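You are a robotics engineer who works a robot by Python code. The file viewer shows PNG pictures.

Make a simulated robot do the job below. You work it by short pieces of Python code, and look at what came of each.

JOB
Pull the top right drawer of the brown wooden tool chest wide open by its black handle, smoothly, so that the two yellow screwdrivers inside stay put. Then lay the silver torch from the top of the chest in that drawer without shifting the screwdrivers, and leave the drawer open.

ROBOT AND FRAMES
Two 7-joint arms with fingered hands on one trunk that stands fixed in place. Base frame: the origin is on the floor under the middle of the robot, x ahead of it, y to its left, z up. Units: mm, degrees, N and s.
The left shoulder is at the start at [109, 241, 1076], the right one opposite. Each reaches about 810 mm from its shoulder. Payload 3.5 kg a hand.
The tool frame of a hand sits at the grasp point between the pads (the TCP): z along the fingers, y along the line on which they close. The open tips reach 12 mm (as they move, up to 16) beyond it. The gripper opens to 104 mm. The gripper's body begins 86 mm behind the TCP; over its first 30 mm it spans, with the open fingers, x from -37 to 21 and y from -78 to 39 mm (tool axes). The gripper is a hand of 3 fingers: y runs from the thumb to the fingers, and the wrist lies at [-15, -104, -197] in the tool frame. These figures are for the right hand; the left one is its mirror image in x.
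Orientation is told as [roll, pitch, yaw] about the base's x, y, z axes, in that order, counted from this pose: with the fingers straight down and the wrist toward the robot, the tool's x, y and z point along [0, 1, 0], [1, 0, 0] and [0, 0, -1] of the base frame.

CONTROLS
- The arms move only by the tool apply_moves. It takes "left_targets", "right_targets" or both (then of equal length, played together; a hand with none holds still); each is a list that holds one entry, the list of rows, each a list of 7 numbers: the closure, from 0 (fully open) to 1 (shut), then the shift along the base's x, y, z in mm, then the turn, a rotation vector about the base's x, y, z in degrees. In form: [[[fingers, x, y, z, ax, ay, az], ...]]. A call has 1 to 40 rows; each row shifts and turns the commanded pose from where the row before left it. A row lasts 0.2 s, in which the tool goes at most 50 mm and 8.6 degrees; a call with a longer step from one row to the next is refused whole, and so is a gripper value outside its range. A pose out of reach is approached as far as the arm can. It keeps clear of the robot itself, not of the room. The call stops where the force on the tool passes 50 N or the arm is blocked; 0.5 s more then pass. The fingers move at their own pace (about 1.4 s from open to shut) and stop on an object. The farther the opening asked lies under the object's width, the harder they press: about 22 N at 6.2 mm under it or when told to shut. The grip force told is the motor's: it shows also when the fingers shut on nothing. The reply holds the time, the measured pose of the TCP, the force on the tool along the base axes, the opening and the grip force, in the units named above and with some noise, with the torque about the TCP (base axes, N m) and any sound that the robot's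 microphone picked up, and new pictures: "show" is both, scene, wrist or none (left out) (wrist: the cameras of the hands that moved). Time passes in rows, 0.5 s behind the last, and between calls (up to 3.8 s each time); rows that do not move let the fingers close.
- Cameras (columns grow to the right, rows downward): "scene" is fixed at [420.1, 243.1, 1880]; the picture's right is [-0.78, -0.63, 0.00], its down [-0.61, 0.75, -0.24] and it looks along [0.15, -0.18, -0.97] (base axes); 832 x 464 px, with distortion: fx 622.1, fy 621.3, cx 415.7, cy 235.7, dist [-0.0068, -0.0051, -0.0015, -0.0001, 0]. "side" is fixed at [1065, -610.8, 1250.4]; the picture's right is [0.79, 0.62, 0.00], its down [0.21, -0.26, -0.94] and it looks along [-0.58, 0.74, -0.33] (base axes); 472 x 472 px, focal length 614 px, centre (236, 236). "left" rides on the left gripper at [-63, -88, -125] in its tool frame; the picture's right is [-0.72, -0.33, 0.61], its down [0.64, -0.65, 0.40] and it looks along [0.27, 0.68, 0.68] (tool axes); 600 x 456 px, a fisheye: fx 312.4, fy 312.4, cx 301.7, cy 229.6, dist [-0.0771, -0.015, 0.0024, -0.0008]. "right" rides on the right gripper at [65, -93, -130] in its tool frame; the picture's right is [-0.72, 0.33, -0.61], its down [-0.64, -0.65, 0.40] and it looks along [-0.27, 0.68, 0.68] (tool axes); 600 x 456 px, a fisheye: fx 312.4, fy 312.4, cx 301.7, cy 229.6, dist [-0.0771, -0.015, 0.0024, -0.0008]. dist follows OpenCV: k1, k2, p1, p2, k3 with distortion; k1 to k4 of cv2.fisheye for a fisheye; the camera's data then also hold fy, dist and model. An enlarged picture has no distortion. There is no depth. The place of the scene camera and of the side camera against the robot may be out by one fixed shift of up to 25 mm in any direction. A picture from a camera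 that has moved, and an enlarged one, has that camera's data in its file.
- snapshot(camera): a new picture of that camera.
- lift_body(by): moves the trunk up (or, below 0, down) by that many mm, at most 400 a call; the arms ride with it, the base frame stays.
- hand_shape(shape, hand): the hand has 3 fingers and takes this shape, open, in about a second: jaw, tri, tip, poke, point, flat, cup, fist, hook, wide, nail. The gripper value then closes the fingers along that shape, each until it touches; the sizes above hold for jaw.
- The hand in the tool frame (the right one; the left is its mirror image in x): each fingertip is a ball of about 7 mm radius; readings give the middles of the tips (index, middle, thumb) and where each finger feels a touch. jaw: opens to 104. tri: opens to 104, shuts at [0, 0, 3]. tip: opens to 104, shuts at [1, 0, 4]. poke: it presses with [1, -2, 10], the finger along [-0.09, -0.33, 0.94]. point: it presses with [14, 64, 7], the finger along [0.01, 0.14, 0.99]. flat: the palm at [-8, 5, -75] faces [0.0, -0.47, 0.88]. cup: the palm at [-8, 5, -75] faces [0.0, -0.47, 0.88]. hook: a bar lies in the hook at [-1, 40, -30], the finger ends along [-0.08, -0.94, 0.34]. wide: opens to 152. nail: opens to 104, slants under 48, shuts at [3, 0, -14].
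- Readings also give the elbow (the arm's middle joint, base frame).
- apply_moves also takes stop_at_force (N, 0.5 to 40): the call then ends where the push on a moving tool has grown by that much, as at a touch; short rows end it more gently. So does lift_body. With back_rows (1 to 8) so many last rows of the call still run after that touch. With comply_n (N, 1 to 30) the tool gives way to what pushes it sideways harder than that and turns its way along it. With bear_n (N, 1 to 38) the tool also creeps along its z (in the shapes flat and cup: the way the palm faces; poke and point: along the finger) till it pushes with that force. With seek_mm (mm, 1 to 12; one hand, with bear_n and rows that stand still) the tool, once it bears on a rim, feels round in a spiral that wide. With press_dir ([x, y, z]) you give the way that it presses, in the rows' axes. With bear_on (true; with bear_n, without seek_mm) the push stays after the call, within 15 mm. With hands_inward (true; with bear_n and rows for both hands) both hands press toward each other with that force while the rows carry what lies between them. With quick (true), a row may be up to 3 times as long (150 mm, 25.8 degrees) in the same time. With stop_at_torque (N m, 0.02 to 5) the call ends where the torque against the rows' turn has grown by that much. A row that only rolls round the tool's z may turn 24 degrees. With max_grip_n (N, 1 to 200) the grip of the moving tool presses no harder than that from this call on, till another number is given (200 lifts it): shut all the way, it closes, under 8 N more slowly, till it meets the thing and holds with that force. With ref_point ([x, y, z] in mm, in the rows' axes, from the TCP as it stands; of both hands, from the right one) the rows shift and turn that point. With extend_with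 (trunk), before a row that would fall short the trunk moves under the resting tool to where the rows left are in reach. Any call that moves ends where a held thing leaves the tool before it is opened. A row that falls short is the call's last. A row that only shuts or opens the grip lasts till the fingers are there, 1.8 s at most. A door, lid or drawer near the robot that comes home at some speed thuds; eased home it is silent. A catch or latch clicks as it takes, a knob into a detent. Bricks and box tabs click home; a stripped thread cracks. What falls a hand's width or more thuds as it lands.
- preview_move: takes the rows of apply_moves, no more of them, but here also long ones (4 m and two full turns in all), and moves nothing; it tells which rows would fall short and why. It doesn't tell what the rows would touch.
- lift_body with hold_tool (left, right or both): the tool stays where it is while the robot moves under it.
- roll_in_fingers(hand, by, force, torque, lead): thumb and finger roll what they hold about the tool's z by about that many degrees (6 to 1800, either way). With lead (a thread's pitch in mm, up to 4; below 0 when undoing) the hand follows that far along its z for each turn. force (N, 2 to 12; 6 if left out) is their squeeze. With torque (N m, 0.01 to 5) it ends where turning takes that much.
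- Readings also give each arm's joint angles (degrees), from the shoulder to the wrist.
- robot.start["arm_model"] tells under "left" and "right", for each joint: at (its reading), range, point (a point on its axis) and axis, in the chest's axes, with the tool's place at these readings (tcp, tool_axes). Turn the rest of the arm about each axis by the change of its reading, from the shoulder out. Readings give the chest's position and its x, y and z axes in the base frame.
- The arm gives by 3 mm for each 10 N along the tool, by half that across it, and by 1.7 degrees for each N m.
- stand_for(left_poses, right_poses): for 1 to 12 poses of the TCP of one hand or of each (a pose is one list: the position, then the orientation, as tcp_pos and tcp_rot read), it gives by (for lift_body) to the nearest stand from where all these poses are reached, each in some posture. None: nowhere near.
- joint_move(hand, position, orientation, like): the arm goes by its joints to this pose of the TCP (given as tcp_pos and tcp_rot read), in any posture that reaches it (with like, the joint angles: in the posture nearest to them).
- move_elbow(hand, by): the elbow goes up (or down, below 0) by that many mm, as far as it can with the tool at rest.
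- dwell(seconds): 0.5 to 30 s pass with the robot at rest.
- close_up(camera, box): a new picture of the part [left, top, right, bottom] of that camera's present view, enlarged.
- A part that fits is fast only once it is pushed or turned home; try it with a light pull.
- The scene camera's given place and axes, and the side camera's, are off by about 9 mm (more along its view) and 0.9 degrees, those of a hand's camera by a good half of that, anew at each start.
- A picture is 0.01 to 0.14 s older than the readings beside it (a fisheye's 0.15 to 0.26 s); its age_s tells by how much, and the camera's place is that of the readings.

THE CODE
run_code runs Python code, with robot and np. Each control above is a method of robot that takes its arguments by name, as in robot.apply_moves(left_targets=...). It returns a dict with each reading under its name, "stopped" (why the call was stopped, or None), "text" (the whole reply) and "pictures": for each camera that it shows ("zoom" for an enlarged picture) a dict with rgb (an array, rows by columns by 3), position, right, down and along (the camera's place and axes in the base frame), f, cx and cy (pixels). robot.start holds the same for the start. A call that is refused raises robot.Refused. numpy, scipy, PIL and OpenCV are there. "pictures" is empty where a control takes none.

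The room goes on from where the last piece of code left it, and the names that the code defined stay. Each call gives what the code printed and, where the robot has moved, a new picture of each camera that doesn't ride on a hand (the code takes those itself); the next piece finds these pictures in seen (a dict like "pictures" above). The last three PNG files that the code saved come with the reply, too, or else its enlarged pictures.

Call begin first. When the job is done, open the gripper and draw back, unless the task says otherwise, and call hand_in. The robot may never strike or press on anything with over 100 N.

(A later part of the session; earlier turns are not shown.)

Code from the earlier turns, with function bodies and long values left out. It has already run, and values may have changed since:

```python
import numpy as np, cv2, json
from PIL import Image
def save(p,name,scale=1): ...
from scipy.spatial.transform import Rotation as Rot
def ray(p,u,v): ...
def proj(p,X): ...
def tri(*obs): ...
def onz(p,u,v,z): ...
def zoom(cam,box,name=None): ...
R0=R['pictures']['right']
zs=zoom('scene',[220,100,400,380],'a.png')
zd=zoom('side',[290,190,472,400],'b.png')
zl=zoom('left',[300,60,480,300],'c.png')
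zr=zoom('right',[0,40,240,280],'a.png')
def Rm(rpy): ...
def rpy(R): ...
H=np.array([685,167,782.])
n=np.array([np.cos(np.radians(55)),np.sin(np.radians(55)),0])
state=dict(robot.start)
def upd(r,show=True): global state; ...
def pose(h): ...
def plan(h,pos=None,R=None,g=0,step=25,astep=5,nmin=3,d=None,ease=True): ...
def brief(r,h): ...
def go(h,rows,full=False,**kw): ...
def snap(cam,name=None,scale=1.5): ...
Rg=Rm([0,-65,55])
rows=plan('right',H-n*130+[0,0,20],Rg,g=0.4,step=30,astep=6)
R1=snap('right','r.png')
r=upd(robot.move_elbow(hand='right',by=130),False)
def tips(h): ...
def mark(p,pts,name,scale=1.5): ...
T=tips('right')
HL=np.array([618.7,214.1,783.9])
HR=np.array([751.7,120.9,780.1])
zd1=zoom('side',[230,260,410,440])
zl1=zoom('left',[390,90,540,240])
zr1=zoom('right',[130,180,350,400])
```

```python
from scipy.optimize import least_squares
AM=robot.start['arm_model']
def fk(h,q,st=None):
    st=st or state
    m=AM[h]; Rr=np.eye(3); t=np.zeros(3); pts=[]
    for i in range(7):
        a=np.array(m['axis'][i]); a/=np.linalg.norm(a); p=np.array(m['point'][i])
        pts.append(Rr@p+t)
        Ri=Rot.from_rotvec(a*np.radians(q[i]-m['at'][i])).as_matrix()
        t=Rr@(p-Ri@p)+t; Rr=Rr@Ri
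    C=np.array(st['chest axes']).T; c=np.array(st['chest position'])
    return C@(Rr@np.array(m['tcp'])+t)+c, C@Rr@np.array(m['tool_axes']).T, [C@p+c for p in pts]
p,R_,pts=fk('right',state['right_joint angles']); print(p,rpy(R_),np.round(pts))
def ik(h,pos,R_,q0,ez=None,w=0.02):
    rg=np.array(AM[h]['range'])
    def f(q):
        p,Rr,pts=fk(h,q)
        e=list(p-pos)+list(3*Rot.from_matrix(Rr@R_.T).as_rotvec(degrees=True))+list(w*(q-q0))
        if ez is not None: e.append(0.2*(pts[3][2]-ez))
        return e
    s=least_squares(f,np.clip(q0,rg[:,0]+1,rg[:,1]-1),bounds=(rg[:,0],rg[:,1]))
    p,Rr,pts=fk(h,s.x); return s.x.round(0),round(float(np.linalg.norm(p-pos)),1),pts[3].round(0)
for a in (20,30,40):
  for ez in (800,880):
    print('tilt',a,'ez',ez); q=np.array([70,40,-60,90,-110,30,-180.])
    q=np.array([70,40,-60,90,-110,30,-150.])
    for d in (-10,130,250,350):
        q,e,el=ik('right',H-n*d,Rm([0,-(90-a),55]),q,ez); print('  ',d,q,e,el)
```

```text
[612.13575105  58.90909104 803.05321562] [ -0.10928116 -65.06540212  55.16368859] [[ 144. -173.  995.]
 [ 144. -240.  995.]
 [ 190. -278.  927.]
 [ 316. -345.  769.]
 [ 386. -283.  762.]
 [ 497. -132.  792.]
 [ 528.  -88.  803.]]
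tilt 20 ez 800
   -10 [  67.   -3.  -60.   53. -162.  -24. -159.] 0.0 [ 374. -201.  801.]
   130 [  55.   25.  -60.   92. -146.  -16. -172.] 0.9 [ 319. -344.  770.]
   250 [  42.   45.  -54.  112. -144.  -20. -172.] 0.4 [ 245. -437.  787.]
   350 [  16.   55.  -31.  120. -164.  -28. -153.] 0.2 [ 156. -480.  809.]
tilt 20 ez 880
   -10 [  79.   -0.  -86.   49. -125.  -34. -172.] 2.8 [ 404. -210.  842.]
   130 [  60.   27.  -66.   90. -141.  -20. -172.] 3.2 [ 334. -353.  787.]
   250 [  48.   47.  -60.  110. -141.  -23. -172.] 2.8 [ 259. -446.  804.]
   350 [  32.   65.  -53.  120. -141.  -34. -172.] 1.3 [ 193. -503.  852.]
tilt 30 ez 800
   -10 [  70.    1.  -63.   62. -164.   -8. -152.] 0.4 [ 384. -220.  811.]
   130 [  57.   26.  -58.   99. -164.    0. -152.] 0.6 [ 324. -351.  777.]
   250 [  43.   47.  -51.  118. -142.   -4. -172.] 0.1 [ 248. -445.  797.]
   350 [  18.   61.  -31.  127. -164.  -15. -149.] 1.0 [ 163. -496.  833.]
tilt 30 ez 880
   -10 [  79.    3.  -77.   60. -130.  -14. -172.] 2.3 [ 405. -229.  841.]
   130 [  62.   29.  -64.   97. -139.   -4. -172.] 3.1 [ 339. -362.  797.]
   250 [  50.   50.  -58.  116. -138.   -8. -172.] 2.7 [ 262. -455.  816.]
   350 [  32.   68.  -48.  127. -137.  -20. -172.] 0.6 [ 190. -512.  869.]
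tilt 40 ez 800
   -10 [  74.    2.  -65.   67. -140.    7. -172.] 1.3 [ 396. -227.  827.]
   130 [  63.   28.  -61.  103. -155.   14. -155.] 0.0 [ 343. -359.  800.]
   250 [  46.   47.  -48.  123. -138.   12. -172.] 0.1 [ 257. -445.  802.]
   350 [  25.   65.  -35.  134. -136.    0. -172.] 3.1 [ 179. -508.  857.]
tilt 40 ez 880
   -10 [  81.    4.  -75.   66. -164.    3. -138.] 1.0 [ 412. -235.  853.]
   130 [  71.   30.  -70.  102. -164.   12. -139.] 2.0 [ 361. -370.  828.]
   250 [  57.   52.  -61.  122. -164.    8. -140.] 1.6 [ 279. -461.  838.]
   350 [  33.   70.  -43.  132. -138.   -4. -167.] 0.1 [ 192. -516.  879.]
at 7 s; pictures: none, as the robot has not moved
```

```python
for a in (15,20,25):
  for ez in (780,860):
    print('tilt',a,'ez',ez); q=np.array([70,30,-60,90,40,30,0.])
    for d in (-10,130,250,350):
        q,e,el=ik('right',H-n*d,Rm([0,-(90-a),55]),q,ez); print('  ',d,q,e,el)
```

```text
tilt 15 ez 780
   -10 [ 60. -12. -36.  46. -22.  34.  39.] 0.2 [ 347. -161.  784.]
   130 [ 59.  25. -68.  89.  48.  28.  -3.] 0.0 [ 329. -345.  779.]
   250 [ 41.  43. -55. 108.  35.  28.   7.] 0.0 [ 244. -429.  780.]
   350 [ 12.  47. -25. 117.   3.  33.  36.] 0.0 [ 139. -454.  781.]
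tilt 15 ez 860
   -10 [  85.   -3. -104.   46.   78.   48.    1.] 0.0 [ 412. -197.  859.]
   130 [  83.   27. -104.   89.   83.   49.  -19.] 0.0 [ 392. -351.  860.]
   250 [ 74.  49. -98. 108.  71.  48. -17.] 0.0 [ 319. -448.  860.]
   350 [ 45.  65. -71. 117.  49.  45.  -2.] 0.0 [ 218. -502.  861.]
tilt 20 ez 780
   -10 [ 61.  -8. -43.  53. -21.  24.  44.] 0.1 [ 352. -179.  783.]
   130 [ 58.  26. -65.  93.  49.  19.  -5.] 0.0 [ 326. -350.  779.]
   250 [ 40.  44. -51. 112.  31.  19.  11.] 0.0 [ 239. -432.  780.]
   350 [ 10.  47. -20. 120.  -8.  27.  49.] 0.0 [ 132. -454.  781.]
tilt 20 ez 860
   -10 [ 84.   1. -97.  53.  76.  38.  -3.] 0.0 [ 414. -215.  859.]
   130 [ 82.  29. -99.  93.  86.  40. -23.] 0.0 [ 386. -363.  860.]
   250 [ 71.  51. -92. 112.  73.  39. -19.] 0.0 [ 308. -456.  860.]
   350 [ 38.  66. -61. 120.  46.  36.   1.] 0.0 [ 203. -505.  861.]
tilt 25 ez 780
   -10 [ 61.  -6. -44.  58. -33.  17.  59.] 0.1 [ 355. -188.  783.]
   130 [ 57.  26. -62.  96.  51.   9.  -7.] 0.1 [ 324. -352.  778.]
   250 [ 39.  44. -48. 115.  22.  11.  21.] 0.0 [ 236. -434.  781.]
   350 [  9.  47. -17. 124. -25.  22.  66.] 0.0 [ 129. -454.  781.]
tilt 25 ez 860
   -10 [ 84.   3. -92.  58.  76.  29.  -7.] 0.0 [ 415. -228.  860.]
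   130 [ 81.  31. -95.  96.  91.  32. -29.] 0.0 [ 382. -371.  860.]
   250 [ 69.  53. -87. 115.  78.  30. -23.] 0.0 [ 300. -462.  860.]
   350 [ 32.  66. -51. 124.  43.  27.   5.] 0.0 [ 191. -508.  861.]
at 7 s; pictures: none, as the robot has not moved
```

```python
Rg=Rm([0,-70,55])
r=go('right',plan('right',H-n*230+[0,0,20],Rm([0,-65,55]),g=0.4))
try:
    r=upd(robot.joint_move(hand='right',position=[float(x) for x in H-n*230+[0,0,20]],orientation=[0,-70,55],like=[72,47,-92,108,75,38,-19]),False); brief(r,'right')
except robot.Refused as e: print('refused',e)
```

```text
stopped: None | t 8.9 | pos [554.0, -20.4, 802.1] rot [0.3, -64.6, 54.9] F [0.4, -0.3, 0.3] T [-0.02, 0.04, -0.01] w 63.3 gf 0.1 
  q [42.7, 41.0, -48.1, 115.4, -163.3, -5.2, -152.2] elbow [253.6, -423.1, 777.8]
   right joints allow a turn about the tool's z of [50.0, -50.0]
stopped: None | t 14.1 | pos [552.3, -21.5, 802.6] rot [0.6, -69.9, 54.6] F [-0.6, -0.5, 0.3] T [0.02, -0.01, -0.01] w 63.3 gf 0.0 
  q [69.4, 48.6, -85.1, 112.5, 76.2, 32.2, -21.6] elbow [311.4, -446.4, 851.1]
at 14 s; pictures: scene, side
```

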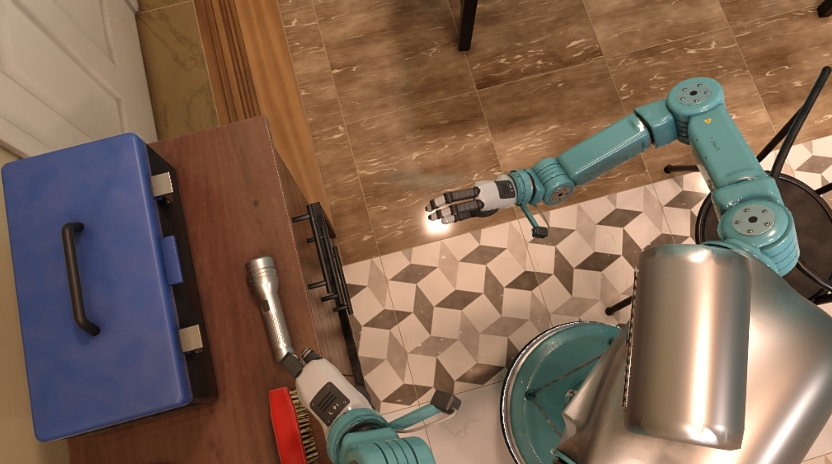

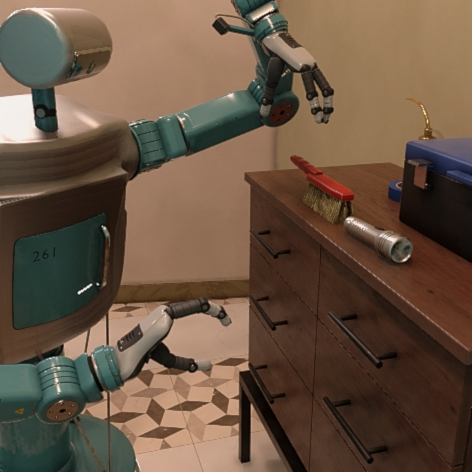

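```python
R2=snap('right')
r=go('right',plan('right',H-n*65+[0,0,-5],Rg,g=0.5,step=20))
upd(robot.dwell(seconds=0.5),False)
T=tips('right'); print(np.round(T,1))
zd2=zoom('side',[260,280,400,420]); mark(zd2,T,'a.png',2)
zl2=zoom('left',[390,120,510,250]); mark(zl2,T,'b.png',1.5)
zs2=zoom('scene',[285,190,425,310]); mark(zs2,T,'c.png',2)
R3=snap('right')
```

```text
stopped: None | t 16.9 | pos [650.0, 113.9, 775.9] rot [0.3, -69.9, 54.6] F [-0.7, -0.3, 0.2] T [0.0, 0.0, 0.0] w 51.3 gf 0.1 
  q [76.0, 16.9, -87.4, 76.4, 73.5, 32.3, -14.2] elbow [390.4, -301.5, 828.5]
   right joints allow a turn about the tool's z of [120.0, -180.0]
[[653.9 129.3 806.3]
 [668.1 119.7 806. ]
 [645.5 106.8 744.3]]
None (472, 472, 3) {'position': array([1065. , -610.8, 1250.4]), 'right': array([0.7852, 0.6192, 0.    ]), 'down': array([ 0.207 , -0.2625, -0.9425]), 'along': array([-0.5836,  0.7401, -0.3343]), 'f': 2071.7, 'cx': -80.9, 'cy': -148.3, 'age_s': 0.065}
None (600, 600, 3) {'position': array([ 383.7,  232.1, 1209.5]), 'right': array([-0.325 , -0.7195, -0.6138]), 'down': array([-0.6534,  0.64  , -0.4042]), 'along': array([ 0.6837,  0.2697, -0.6781]), 'f': 979.4, 'cx': -286.9, 'cy': 493.0, 'age_s': 0.24}
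None (461, 832, 3) {'position': array([ 420.1,  243.1, 1880. ]), 'right': array([-0.7756, -0.6312,  0.    ]), 'down': array([-0.6133,  0.7537, -0.2362]), 'along': array([ 0.1491, -0.1832, -0.9717]), 'f': 2383.4, 'cx': 648.5, 'cy': 175.1, 'age_s': 0.065}
at 17 s; pictures: scene, side, a.png, b.png, c.png
```

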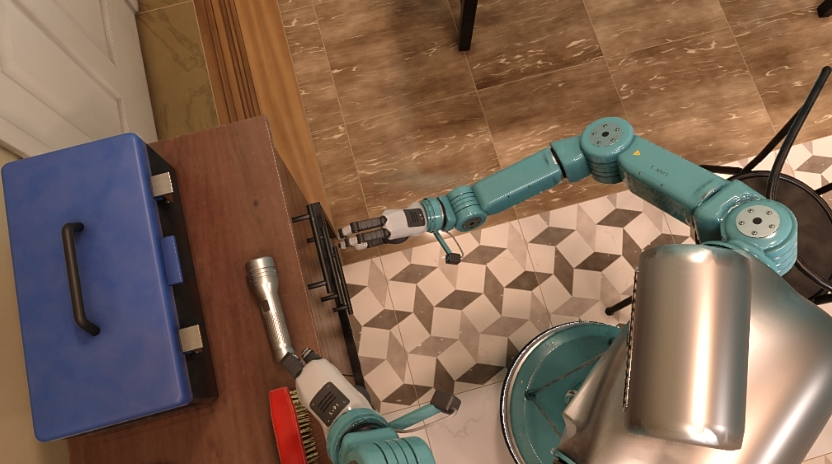

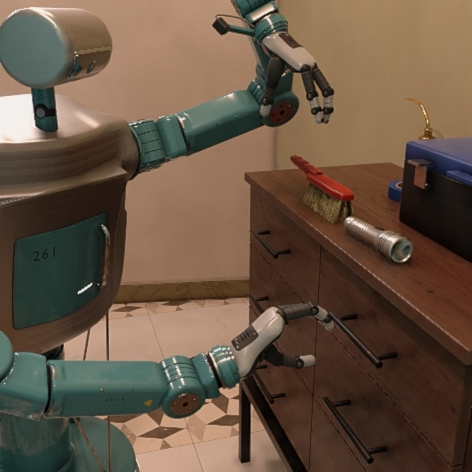

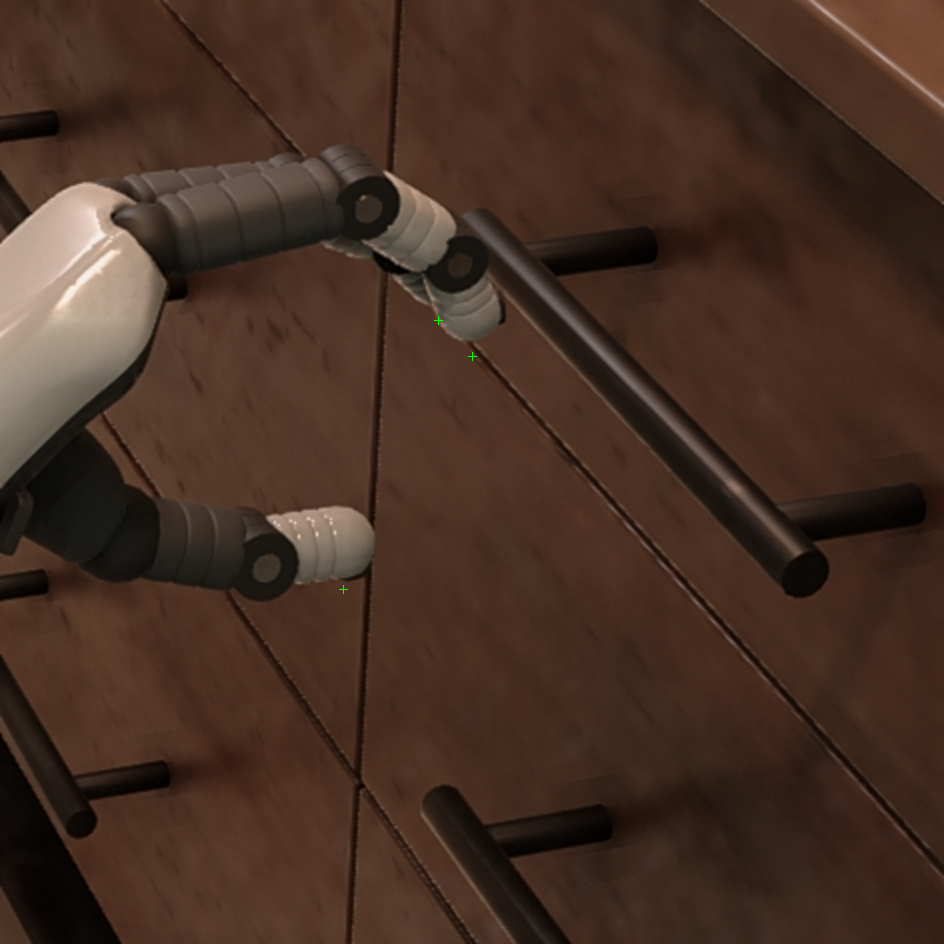

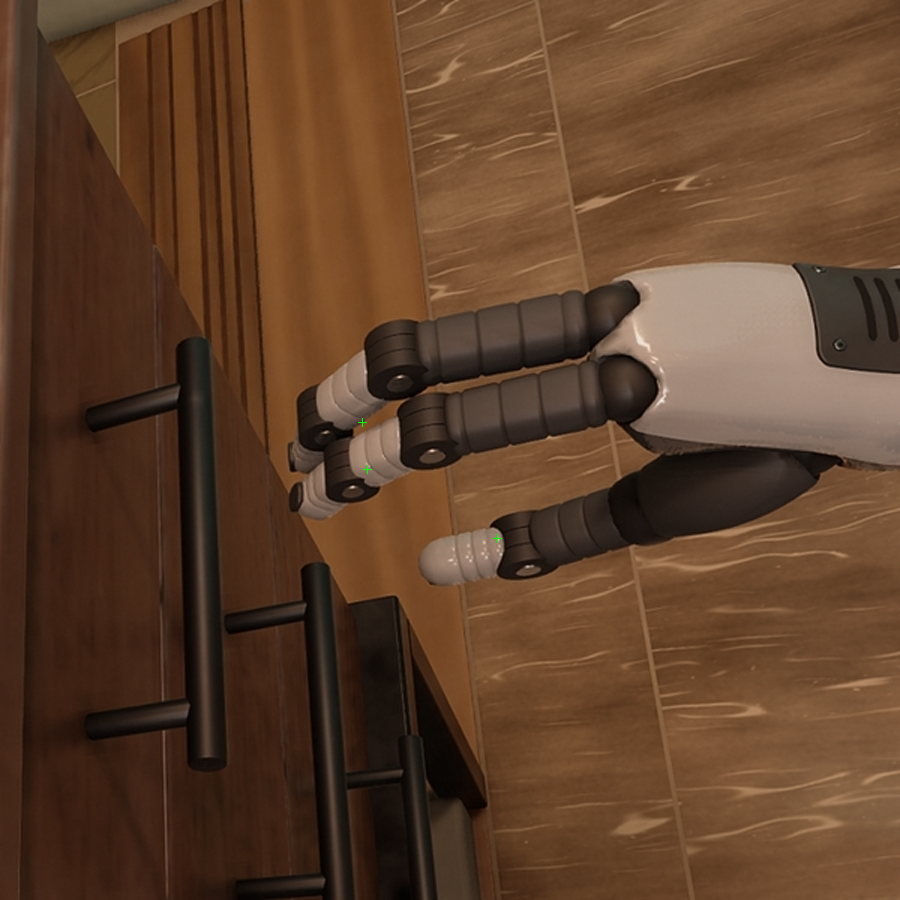

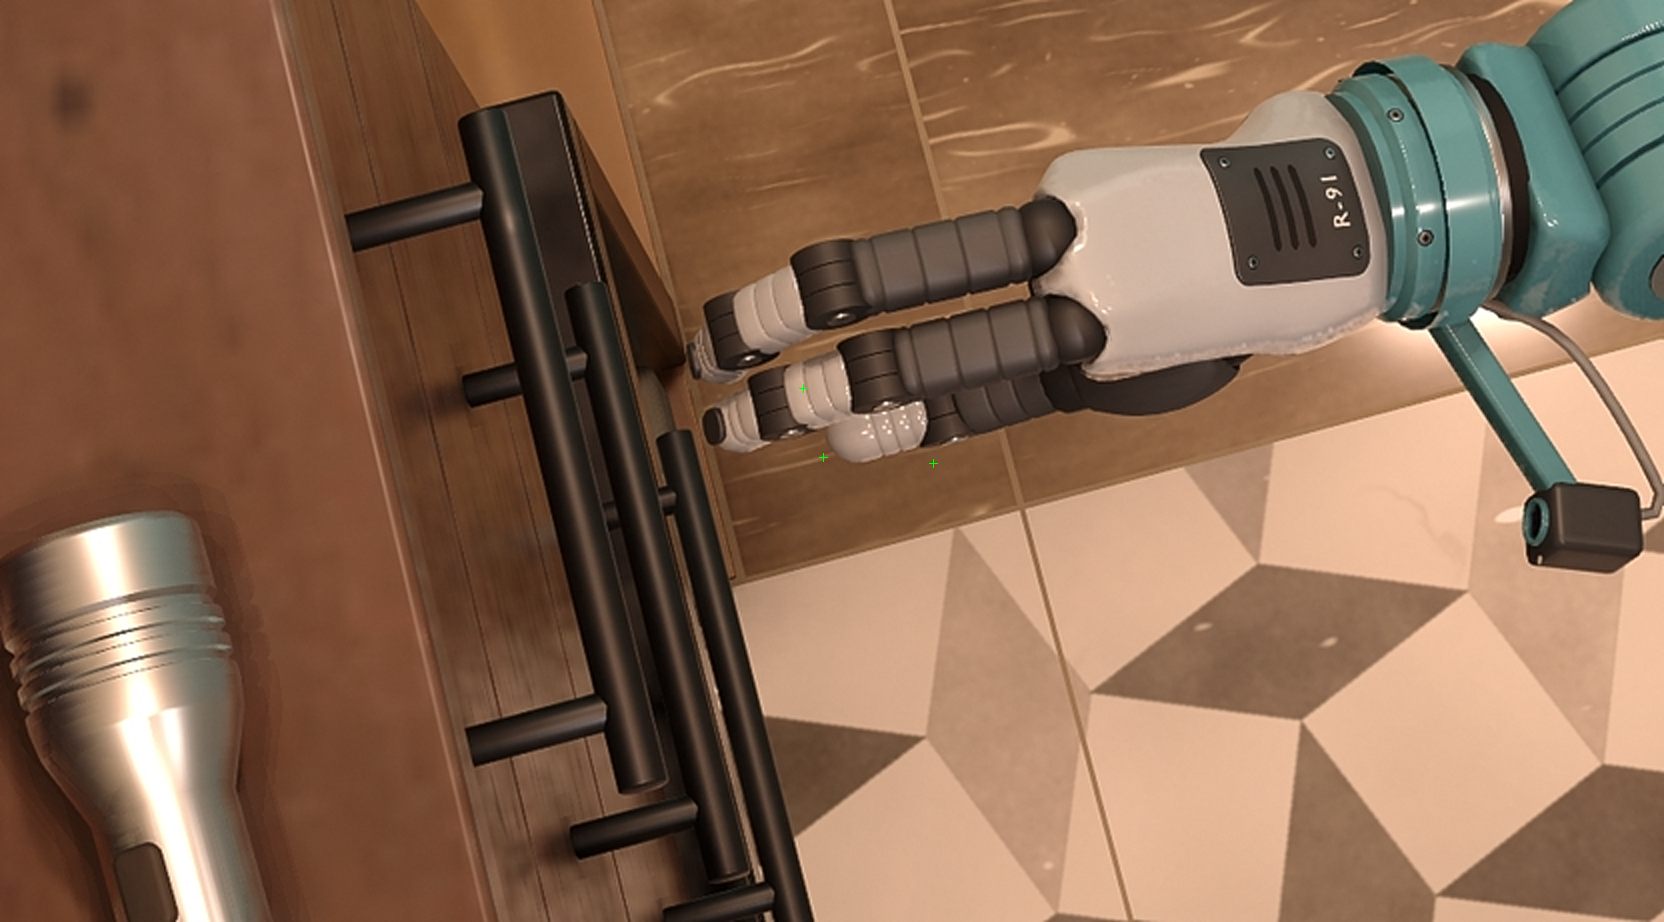

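```python
def px(u,v,s): return ((u+0.5)/s-0.5,(v+0.5)/s-0.5)
def corr(p,e):
    # e: 3 shift (camera axes, mm), 3 rotation (deg, camera axes)
    A=np.array([p['right'],p['down'],p['along']]).T
    A2=A@Rot.from_rotvec(np.radians(e[3:6])).as_matrix()
    q=dict(p); q['position']=np.array(p['position'])+A@e[:3]; q['right'],q['down'],q['along']=A2.T
    return q
T2=[np.array(t) for t in T]
T1=[np.array(t) for t in [[617.5,78.8,834.9],[631.5,69.8,835.7],[603.2,47.7,765.8]]]
known=[('side',zd2,px(470,310,2),T2[1]),('side',zd2,px(341,542,2),T2[2]),('side',zd1,px(330,283,2),T1[1]),('side',zd1,px(198,497,2),T1[2]),
       ('left',zl2,px(318,498,1.5),T2[0]),('left',zl2,px(443,560,1.5),T2[2]),('left',zl1,px(345,541,1.5),T1[0]),('left',zl1,px(458,597,1.5),T1[2]),
       ('scene',zs2,px(737,424,2),T2[0]),('scene',zs2,px(718,357,2),T2[1]),('scene',zs2,px(858,435,2),T2[2])]
unk={'HR':[('side',zd2,px(805,572,2)),('left',zl2,px(192,346,1.5)),('scene',zs2,px(482,117,2)),('right',R0,(188/1.5,236/1.5))],
     'HL':[('side',zd2,px(480,228,2)),('left',zl2,px(207,762,1.5)),('scene',zs2,px(642,783,2)),('right',R0,(72/1.5,250/1.5)),('right',zr1,px(233,222,1.5))],
     'PR':[('side',zd2,px(915,503,2)),('left',zl2,px(91,420,1.5)),('right',R0,(172/1.5,213/1.5))],
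     'PL':[('side',zd2,px(648,244,2)),('left',zl2,px(90,727,1.5)),('scene',zs2,px(470,747,2)),('right',R0,(86/1.5,226/1.5))],
     'corner':[('side',zd,(466,361)),('left',zl,(244,113)),('scene',zs,(342,25)),('right',zr,(441,414))],
     'knot':[('side',zd,(379,229)),('left',zl,(187,253)),('scene',zs,(327,169)),('right',zr,(350,377))]}
cams=['side','left','scene','right']
sig={'side':[14,14,16,.6,.6,.6],'scene':[14,14,16,.6,.6,.6],'left':[3,3,4,.35,.35,.35],'right':[3,3,4,.35,.35,.35]}
def rres(p,uv,X):
    o,d=ray(p,*uv); v=X-o; return (v-d*(v@d))
def ba(known,unk,ksig=1.5,usig=0.8):
    names=list(unk)
    x0=np.concatenate([np.zeros(24)]+[tri(*[(p,*uv) for c,p,uv in unk[k]])[0] for k in names])
    def f(x):
        E={c:x[6*i:6*i+6] for i,c in enumerate(cams)}; out=[E[c]/np.array(sig[c]) for c in cams]
        for c,p,uv,X in known: out.append(rres(corr(p,E[c]),uv,X)/ksig)
        for j,k in enumerate(names):
            for c,p,uv in unk[k]: out.append(rres(corr(p,E[c]),uv,x[24+3*j:27+3*j])/usig)
        return np.concatenate(out)
    s=least_squares(f,x0,loss='soft_l1')
    E={c:s.x[6*i:6*i+6] for i,c in enumerate(cams)}; P={k:s.x[24+3*j:27+3*j] for j,k in enumerate(names)}
    for c in cams: print(c,E[c].round(2))
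    print('known res',[round(float(np.linalg.norm(rres(corr(p,E[c]),uv,X))),1) for c,p,uv,X in known])
    for k in names: print(k,P[k].round(1),[round(float(np.linalg.norm(rres(corr(p,E[c]),uv,P[k]))),1) for c,p,uv in unk[k]])
    return E,P
E,P=ba(known,unk)
d=P['HR']-P['HL']; print(np.degrees(np.arctan2(d[1],d[0])),np.linalg.norm(d),(P['HR']+P['HL'])/2)
mark(corr(R3,E['right']),T2+[P['HL'],P['HR']],'a.png',1.5)
```

```text
side [-2.150e+00 -3.700e-01 -1.432e+01 -4.800e-01 -1.000e-02  1.600e-01]
left [  1.06  -1.22 -19.7    0.37   0.37   0.02]
scene [13.71  4.18 -2.86 -0.16  0.3  -0.3 ]
right [ 8.9   3.73  3.49  0.07 -0.03  0.06]
known res [0.7, 1.4, 0.7, 0.3, 1.0, 0.3, 1.5, 0.9, 0.5, 0.9, 1.8]
HR [757.3 108.7 777.2] [0.2, 0.7, 0.5, 2.1]
HL [621.4 206.2 777.3] [0.4, 0.9, 0.4, 1.3, 0.6]
PR [763.1 150.7 776.4] [0.2, 0.3, 0.5]
PL [658.5 224.8 776. ] [0.7, 0.5, 0.1, 1.9]
corner [893.4  47.9 878.6] [0.3, 0.6, 0.2, 0.7]
knot [796.7 174.5 880.3] [0.6, 0.4, 0.1, 0.9]
-35.66384841378169 167.22348397797614 [689.32944983 157.41252013 777.27214514]
at 17 s; pictures: a.png
```

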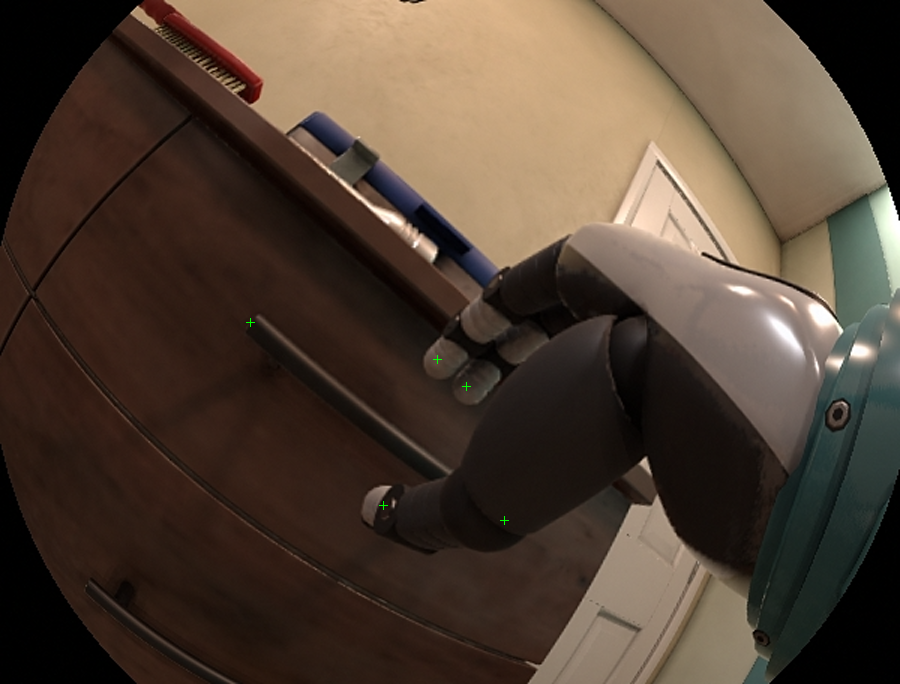

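```python
H=(P['HR']+P['HL'])/2; hd=54.4
n=np.array([np.cos(np.radians(hd)),np.sin(np.radians(hd)),0]); tb=np.array([n[1],-n[0],0])
Rg=Rm([0,-70,hd])
G=H+Rg[:,2]*3
r=go('right',plan('right',G-n*35,Rg,g=0.58,step=12))
r=go('right',plan('right',G,Rg,g=0.58,step=8),stop_at_force=5)
zd3=zoom('side',[290,280,410,400]); save(zd3,'a.png',2)
zl3=zoom('left',[390,130,490,250]); save(zl3,'b.png',1.5)
R4=snap('right','c.png'); print(G)
```

```text
stopped: None | t 18.6 | pos [669.8, 130.6, 776.6] rot [-0.8, -70.3, 55.2] F [-0.2, -0.4, 0.9] T [-0.02, 0.0, 0.02] w 43.8 gf 0.0 
  q [78.2, 11.5, -88.7, 67.6, 70.8, 33.9, -8.9] elbow [400.1, -271.6, 835.3]
   right joints allow a turn about the tool's z of [130.0, -180.0]
stopped: None | t 20.8 | pos [689.0, 160.9, 776.6] rot [-0.6, -70.0, 55.1] F [-0.8, -0.1, -0.7] T [-0.01, 0.0, 0.01] w 43.8 gf 0.2 
  q [80.5, 3.3, -90.6, 55.2, 68.2, 35.2, -2.2] elbow [405.5, -228.0, 843.6]
   right joints allow a turn about the tool's z of [120.0, -200.0]
None (472, 472, 3) {'position': array([1065. , -610.8, 1250.4]), 'right': array([0.7852, 0.6192, 0.    ]), 'down': array([ 0.207 , -0.2625, -0.9425]), 'along': array([-0.5836,  0.7401, -0.3343]), 'f': 2416.9, 'cx': -212.4, 'cy': -173.1, 'age_s': 0.074}
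None (600, 600, 3) {'position': array([ 383.7,  232.2, 1209.5]), 'right': array([-0.325 , -0.7195, -0.6138]), 'down': array([-0.6533,  0.6401, -0.4042]), 'along': array([ 0.6837,  0.2697, -0.6781]), 'f': 1245.9, 'cx': -358.0, 'cy': 502.8, 'age_s': 0.215}
[690.97049981 159.70471449 776.24608471]
at 21 s; pictures: scene, side, a.png, b.png, c.png
```

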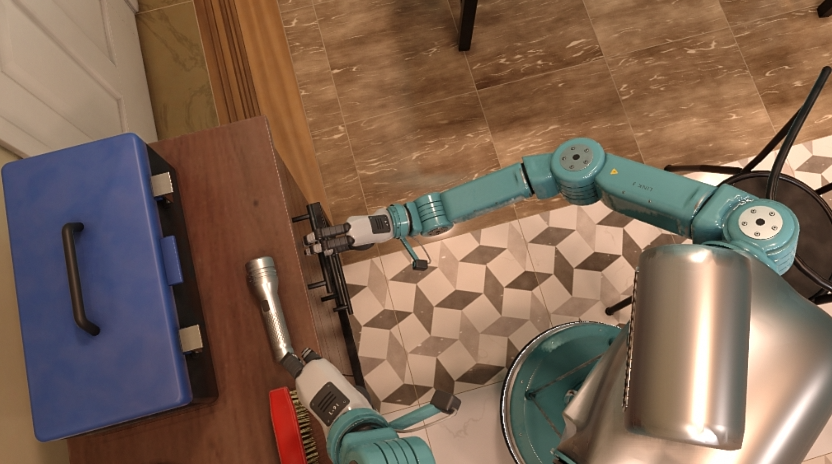

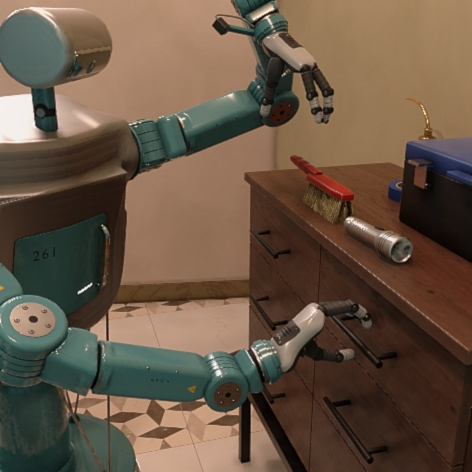

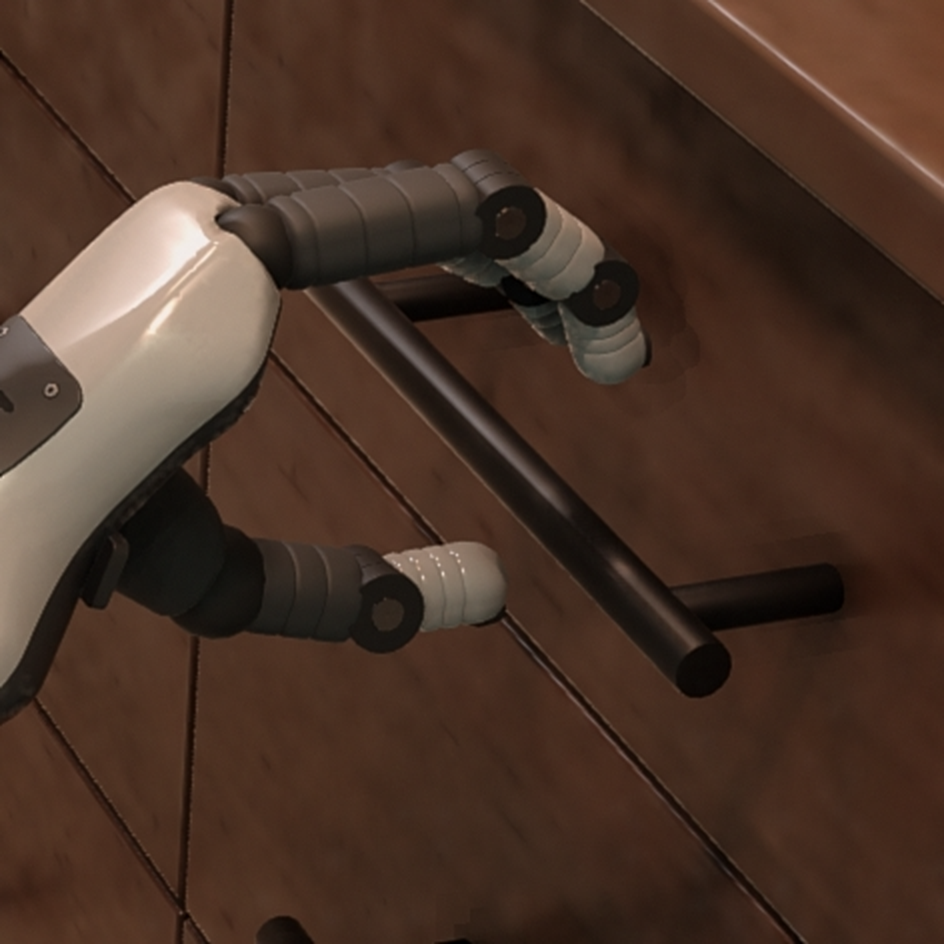

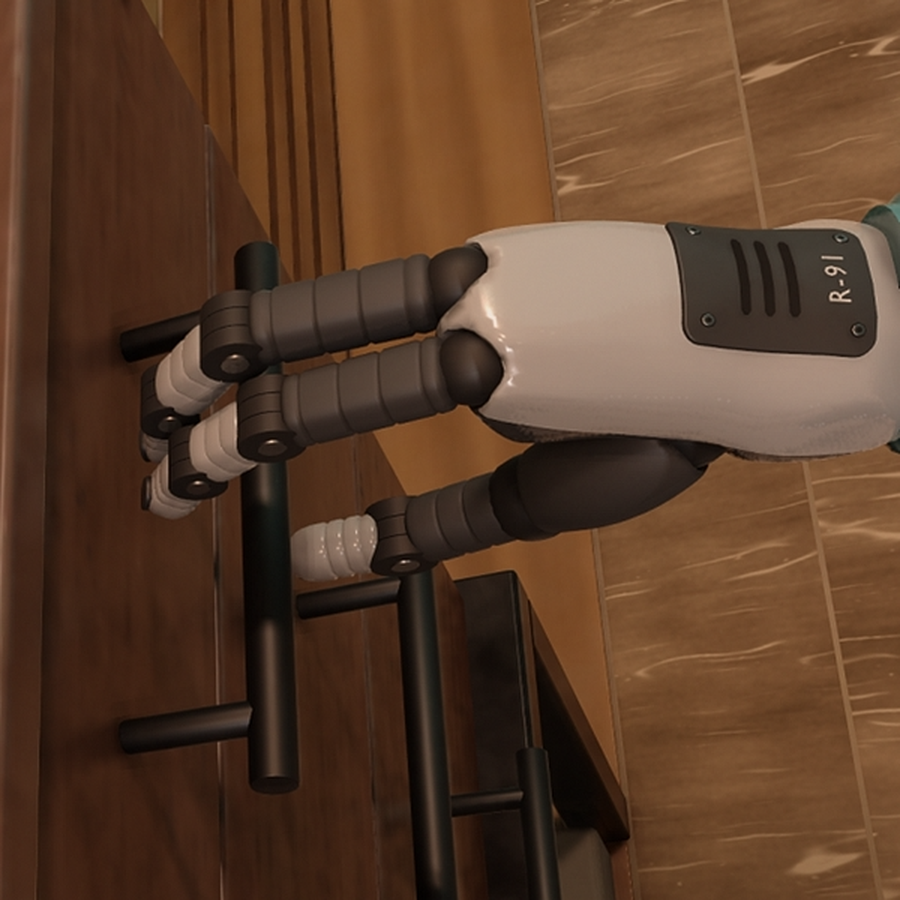

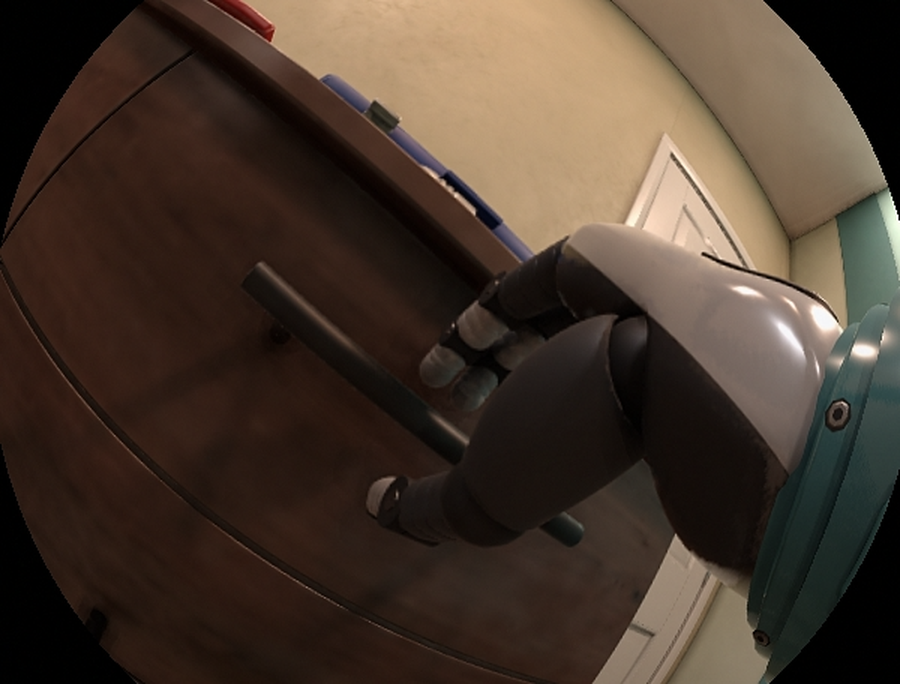

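```python
rows=[[g,0,0,0,0,0,0] for g in (0.66,0.72,0.78,0.82,0.86,0.9,0.94,1,1,1,1)]
r=go('right',rows,full=True)
zd3=zoom('side',[290,280,410,400]); save(zd3,'a.png',2)
zl3=zoom('left',[390,130,490,250]); save(zl3,'b.png',1.5)
```

```text
clock: 24.1
left_tcp_pos: [474.0, 296.3, 1083.9]
left_tcp_rot: [0.0, 0.1, -0.1]
left_force: [-0.4, 0.3, -0.2]
left_mean force: [0.1, -0.04, 0.04]
left_wrist_torque: [0.02, 0.02, 0.03]
left_gripper_width: 103.7
left_finger_force: 0.1
left_shape: jaw
left_fingertips: [[-6.1, 58.3, 3.0], [11.6, 59.5, 4.4], [0.0, -59.2, 1.9]]
left_joint angles: [133.2, 59.2, -53.3, 112.0, 92.5, -115.4, 51.1]
left_elbow: [295.9, 488.2, 1077.4]
right_tcp_pos: [690.9, 162.6, 772.5]
right_tcp_rot: [0.0, -69.7, 54.7]
right_force: [5.5, 4.9, -0.4]
right_mean force: [1.48, 1.68, -0.31]
right_wrist_torque: [0.0, 0.08, -0.05]
right_gripper_width: 8.4
right_finger_force: 22.3
right_shape: jaw
right_fingertips: [[6.1, 6.2, 2.2], [-10.4, 7.4, 0.6], [0.0, -6.7, 1.5]]
right_touch: [[7.3, 5.8, -4.7], [-10.7, 4.4, -3.7], [0.9, -3.6, -5.6]]
right_joint angles: [80.5, 2.7, -90.8, 54.1, 68.0, 35.3, -1.7]
right_elbow: [403.4, -225.9, 843.8]
right joints allow a turn about the tool's z of: [120.0, -200.0]
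trunk travel left (down, up): [-95.0, 659.0]
chest position: [125.7, 0.7, 1000.3]
chest axes: [[0.9379, -0.0002, -0.3468], [0.0, 1.0, -0.0006], [0.3468, 0.0005, 0.9379]]
None (472, 472, 3) {'position': array([1065. , -610.8, 1250.4]), 'right': array([0.7852, 0.6192, 0.    ]), 'down': array([ 0.207 , -0.2625, -0.9425]), 'along': array([-0.5836,  0.7401, -0.3343]), 'f': 2416.9, 'cx': -212.4, 'cy': -173.1, 'age_s': 0.053}
None (600, 600, 3) {'position': array([ 384.4,  232. , 1209.7]), 'right': array([-0.3273, -0.7202, -0.6117]), 'down': array([-0.654 ,  0.6399, -0.4035]), 'along': array([ 0.682 ,  0.268 , -0.6804]), 'f': 1245.9, 'cx': -358.0, 'cy': 502.8, 'age_s': 0.227}
at 24 s; pictures: scene, side, a.png, b.png
```

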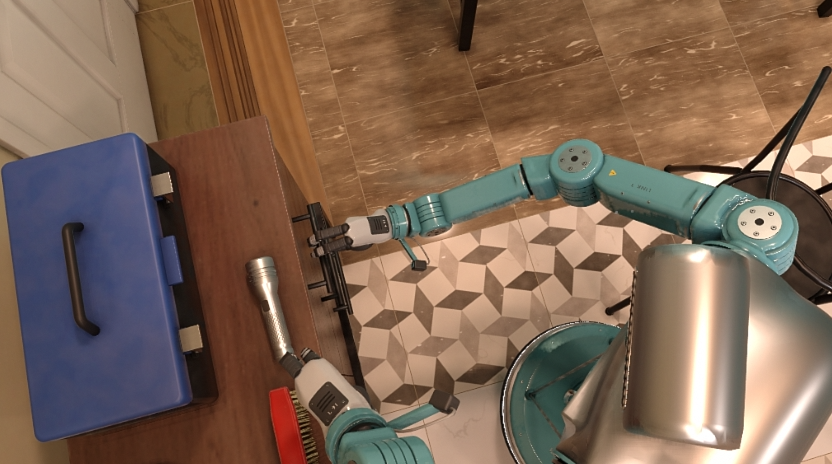

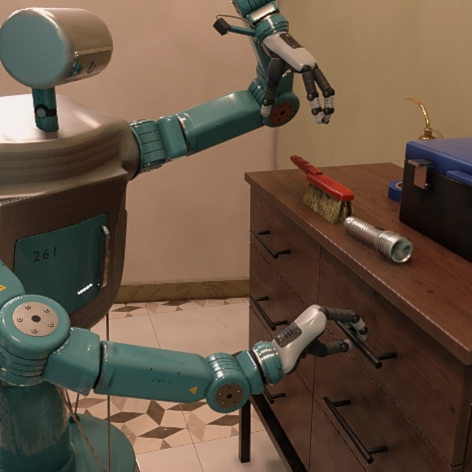

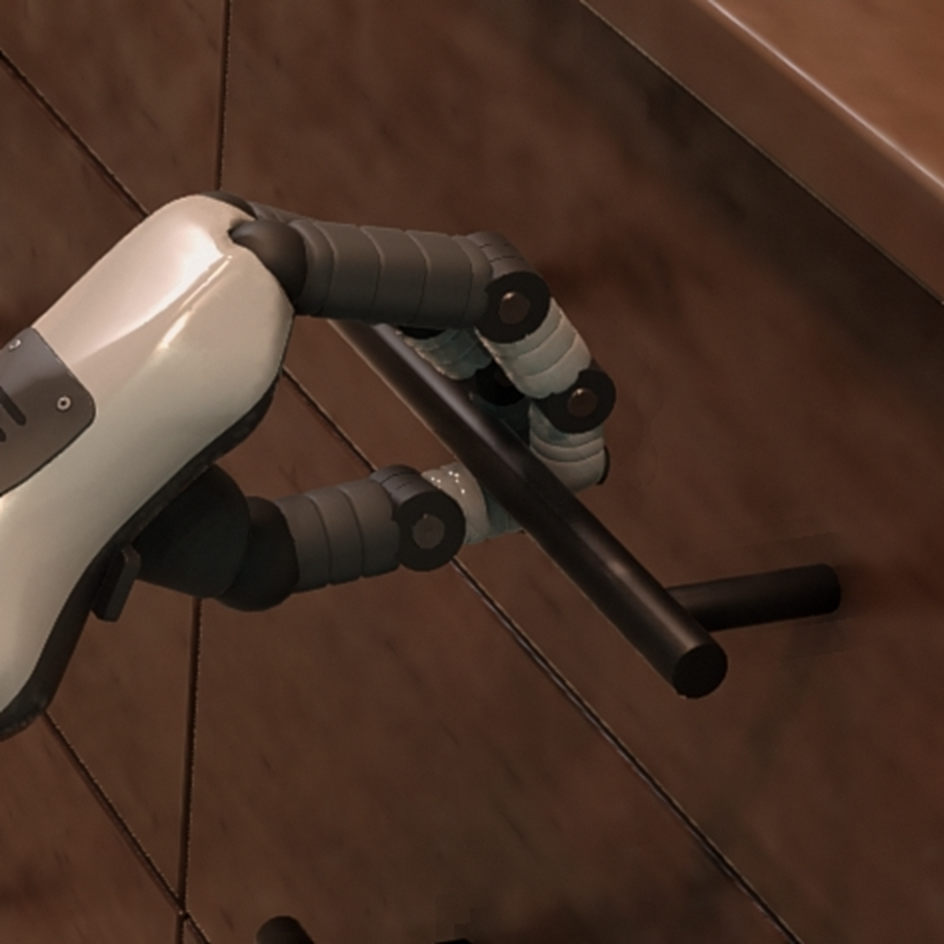

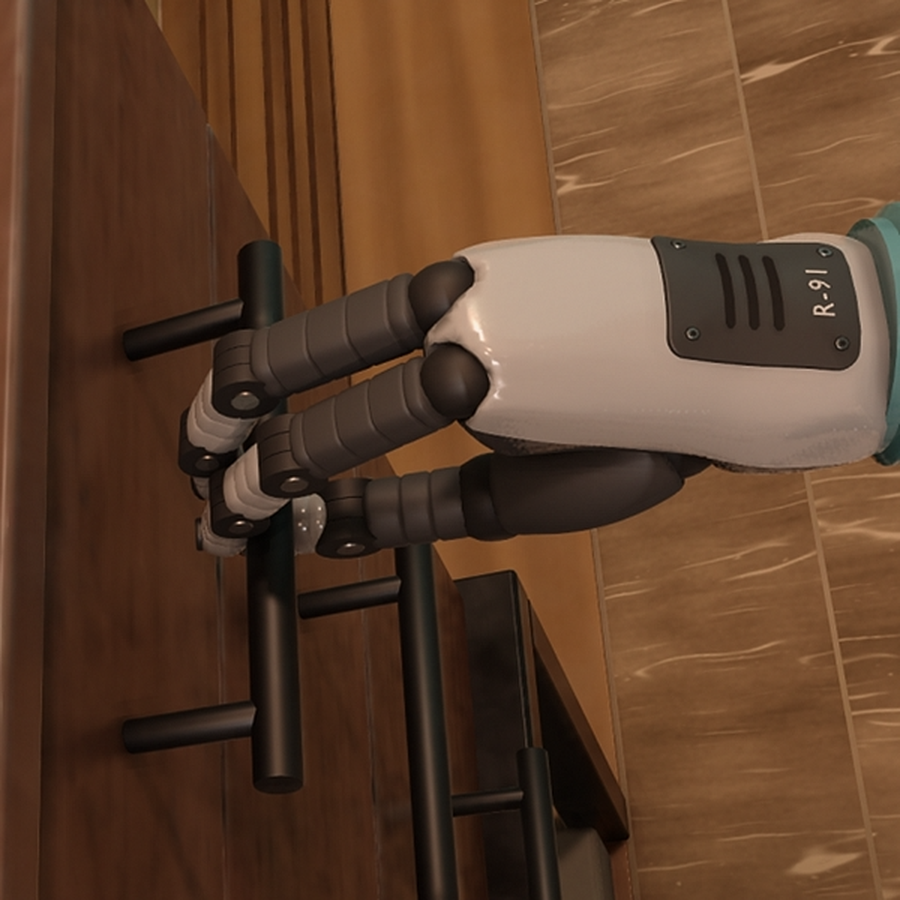

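```python
p_closed=pose('right')[0].copy()
def pull(dist,vmax,ramp=5,g=1,dirv=None):
    dirv=-n if dirv is None else dirv
    N=int(np.ceil(dist/vmax+ramp)); assert N<=40,N
    w=np.ones(N); k=np.sin((np.arange(ramp)+0.5)/ramp*np.pi/2)**2
    w[:ramp]=k; w[-ramp:]=np.minimum(w[-ramp:],k[::-1]); w*=dist/w.sum()
    return [[float(g)]+[float(x) for x in dirv*s]+[0,0,0] for s in w]
def rep():
    p,_=pose('right'); F=np.array(state['right_force']); d=p-p_closed
    print('out %.1f lat %.1f dz %.1f | Fn %.1f Ft %.1f Fz %.1f'%(-d@n,d@tb,d[2],F@n,F@tb,F[2]),state.get('right_touch'))
r=go('right',pull(30,1.2,6),stop_at_force=25); rep()
zl4=snap('left','a.png')
```

```text
stopped: None | t 30.4 | pos [674.1, 138.6, 772.6] rot [-0.1, -69.6, 54.6] F [2.4, 2.9, -3.0] T [0.09, 0.01, 0.02] w 2.5 gf 21.9 
  q [78.6, 9.9, -89.2, 65.4, 70.9, 33.6, -8.2] elbow [401.8, -265.8, 833.8]
   right_touch [None, None, [0.8, -3.0, -6.1]]
   right joints allow a turn about the tool's z of [130.0, -180.0]
out 29.3 lat 0.3 dz 0.1 | Fn 3.8 Ft 0.3 Fz -3.0 [None, None, [0.8, -3.0, -6.1]]
at 30 s; pictures: scene, side, a.png
```

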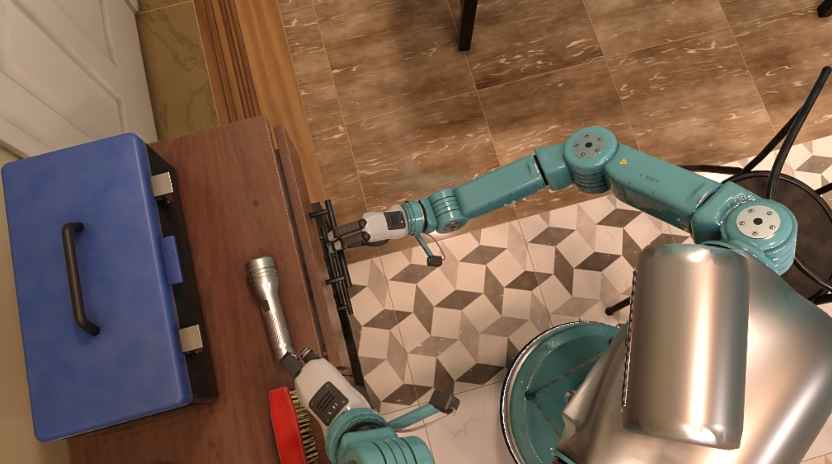

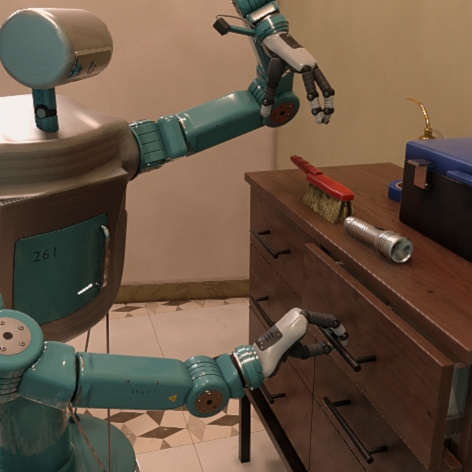

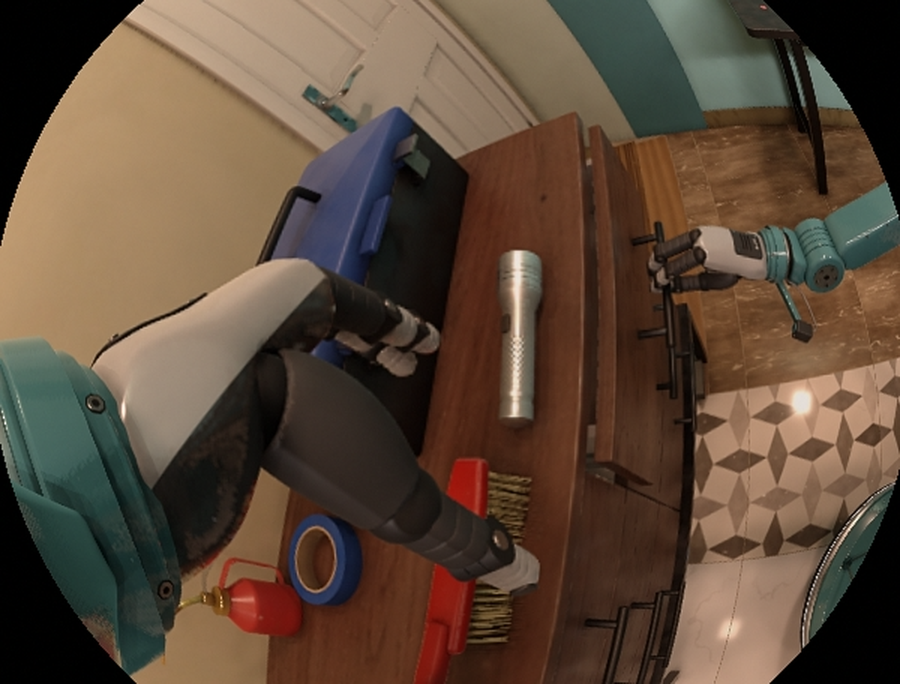

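```python
r=go('right',pull(130,4,7),stop_at_force=12); rep()
zl4=snap('left','a.png')
zs4=zoom('scene',[240,80,460,380],'b.png')
```

```text
stopped: None | t 38.6 | pos [596.7, 31.7, 772.4] rot [0.2, -69.7, 54.5] F [2.6, 1.7, -1.8] T [0.06, 0.0, -0.02] w 2.6 gf 21.5 
  q [70.9, 34.8, -86.2, 96.7, 74.3, 32.8, -19.4] elbow [349.9, -391.3, 827.6]
   right_touch [None, None, [1.1, -3.2, -6.8]]
   right joints allow a turn about the tool's z of [120.0, -170.0]
out 161.3 lat -0.4 dz -0.1 | Fn 2.9 Ft 1.1 Fz -1.8 [None, None, [1.1, -3.2, -6.8]]
b.png (461, 832, 3) {'position': array([ 420.1,  243.1, 1880. ]), 'right': array([-0.7756, -0.6312,  0.    ]), 'down': array([-0.6133,  0.7537, -0.2362]), 'along': array([ 0.1491, -0.1832, -0.9717]), 'f': 953.4, 'cx': 516.8, 'cy': 238.6, 'age_s': 0.105}
at 39 s; pictures: scene, side, a.png, b.png
```

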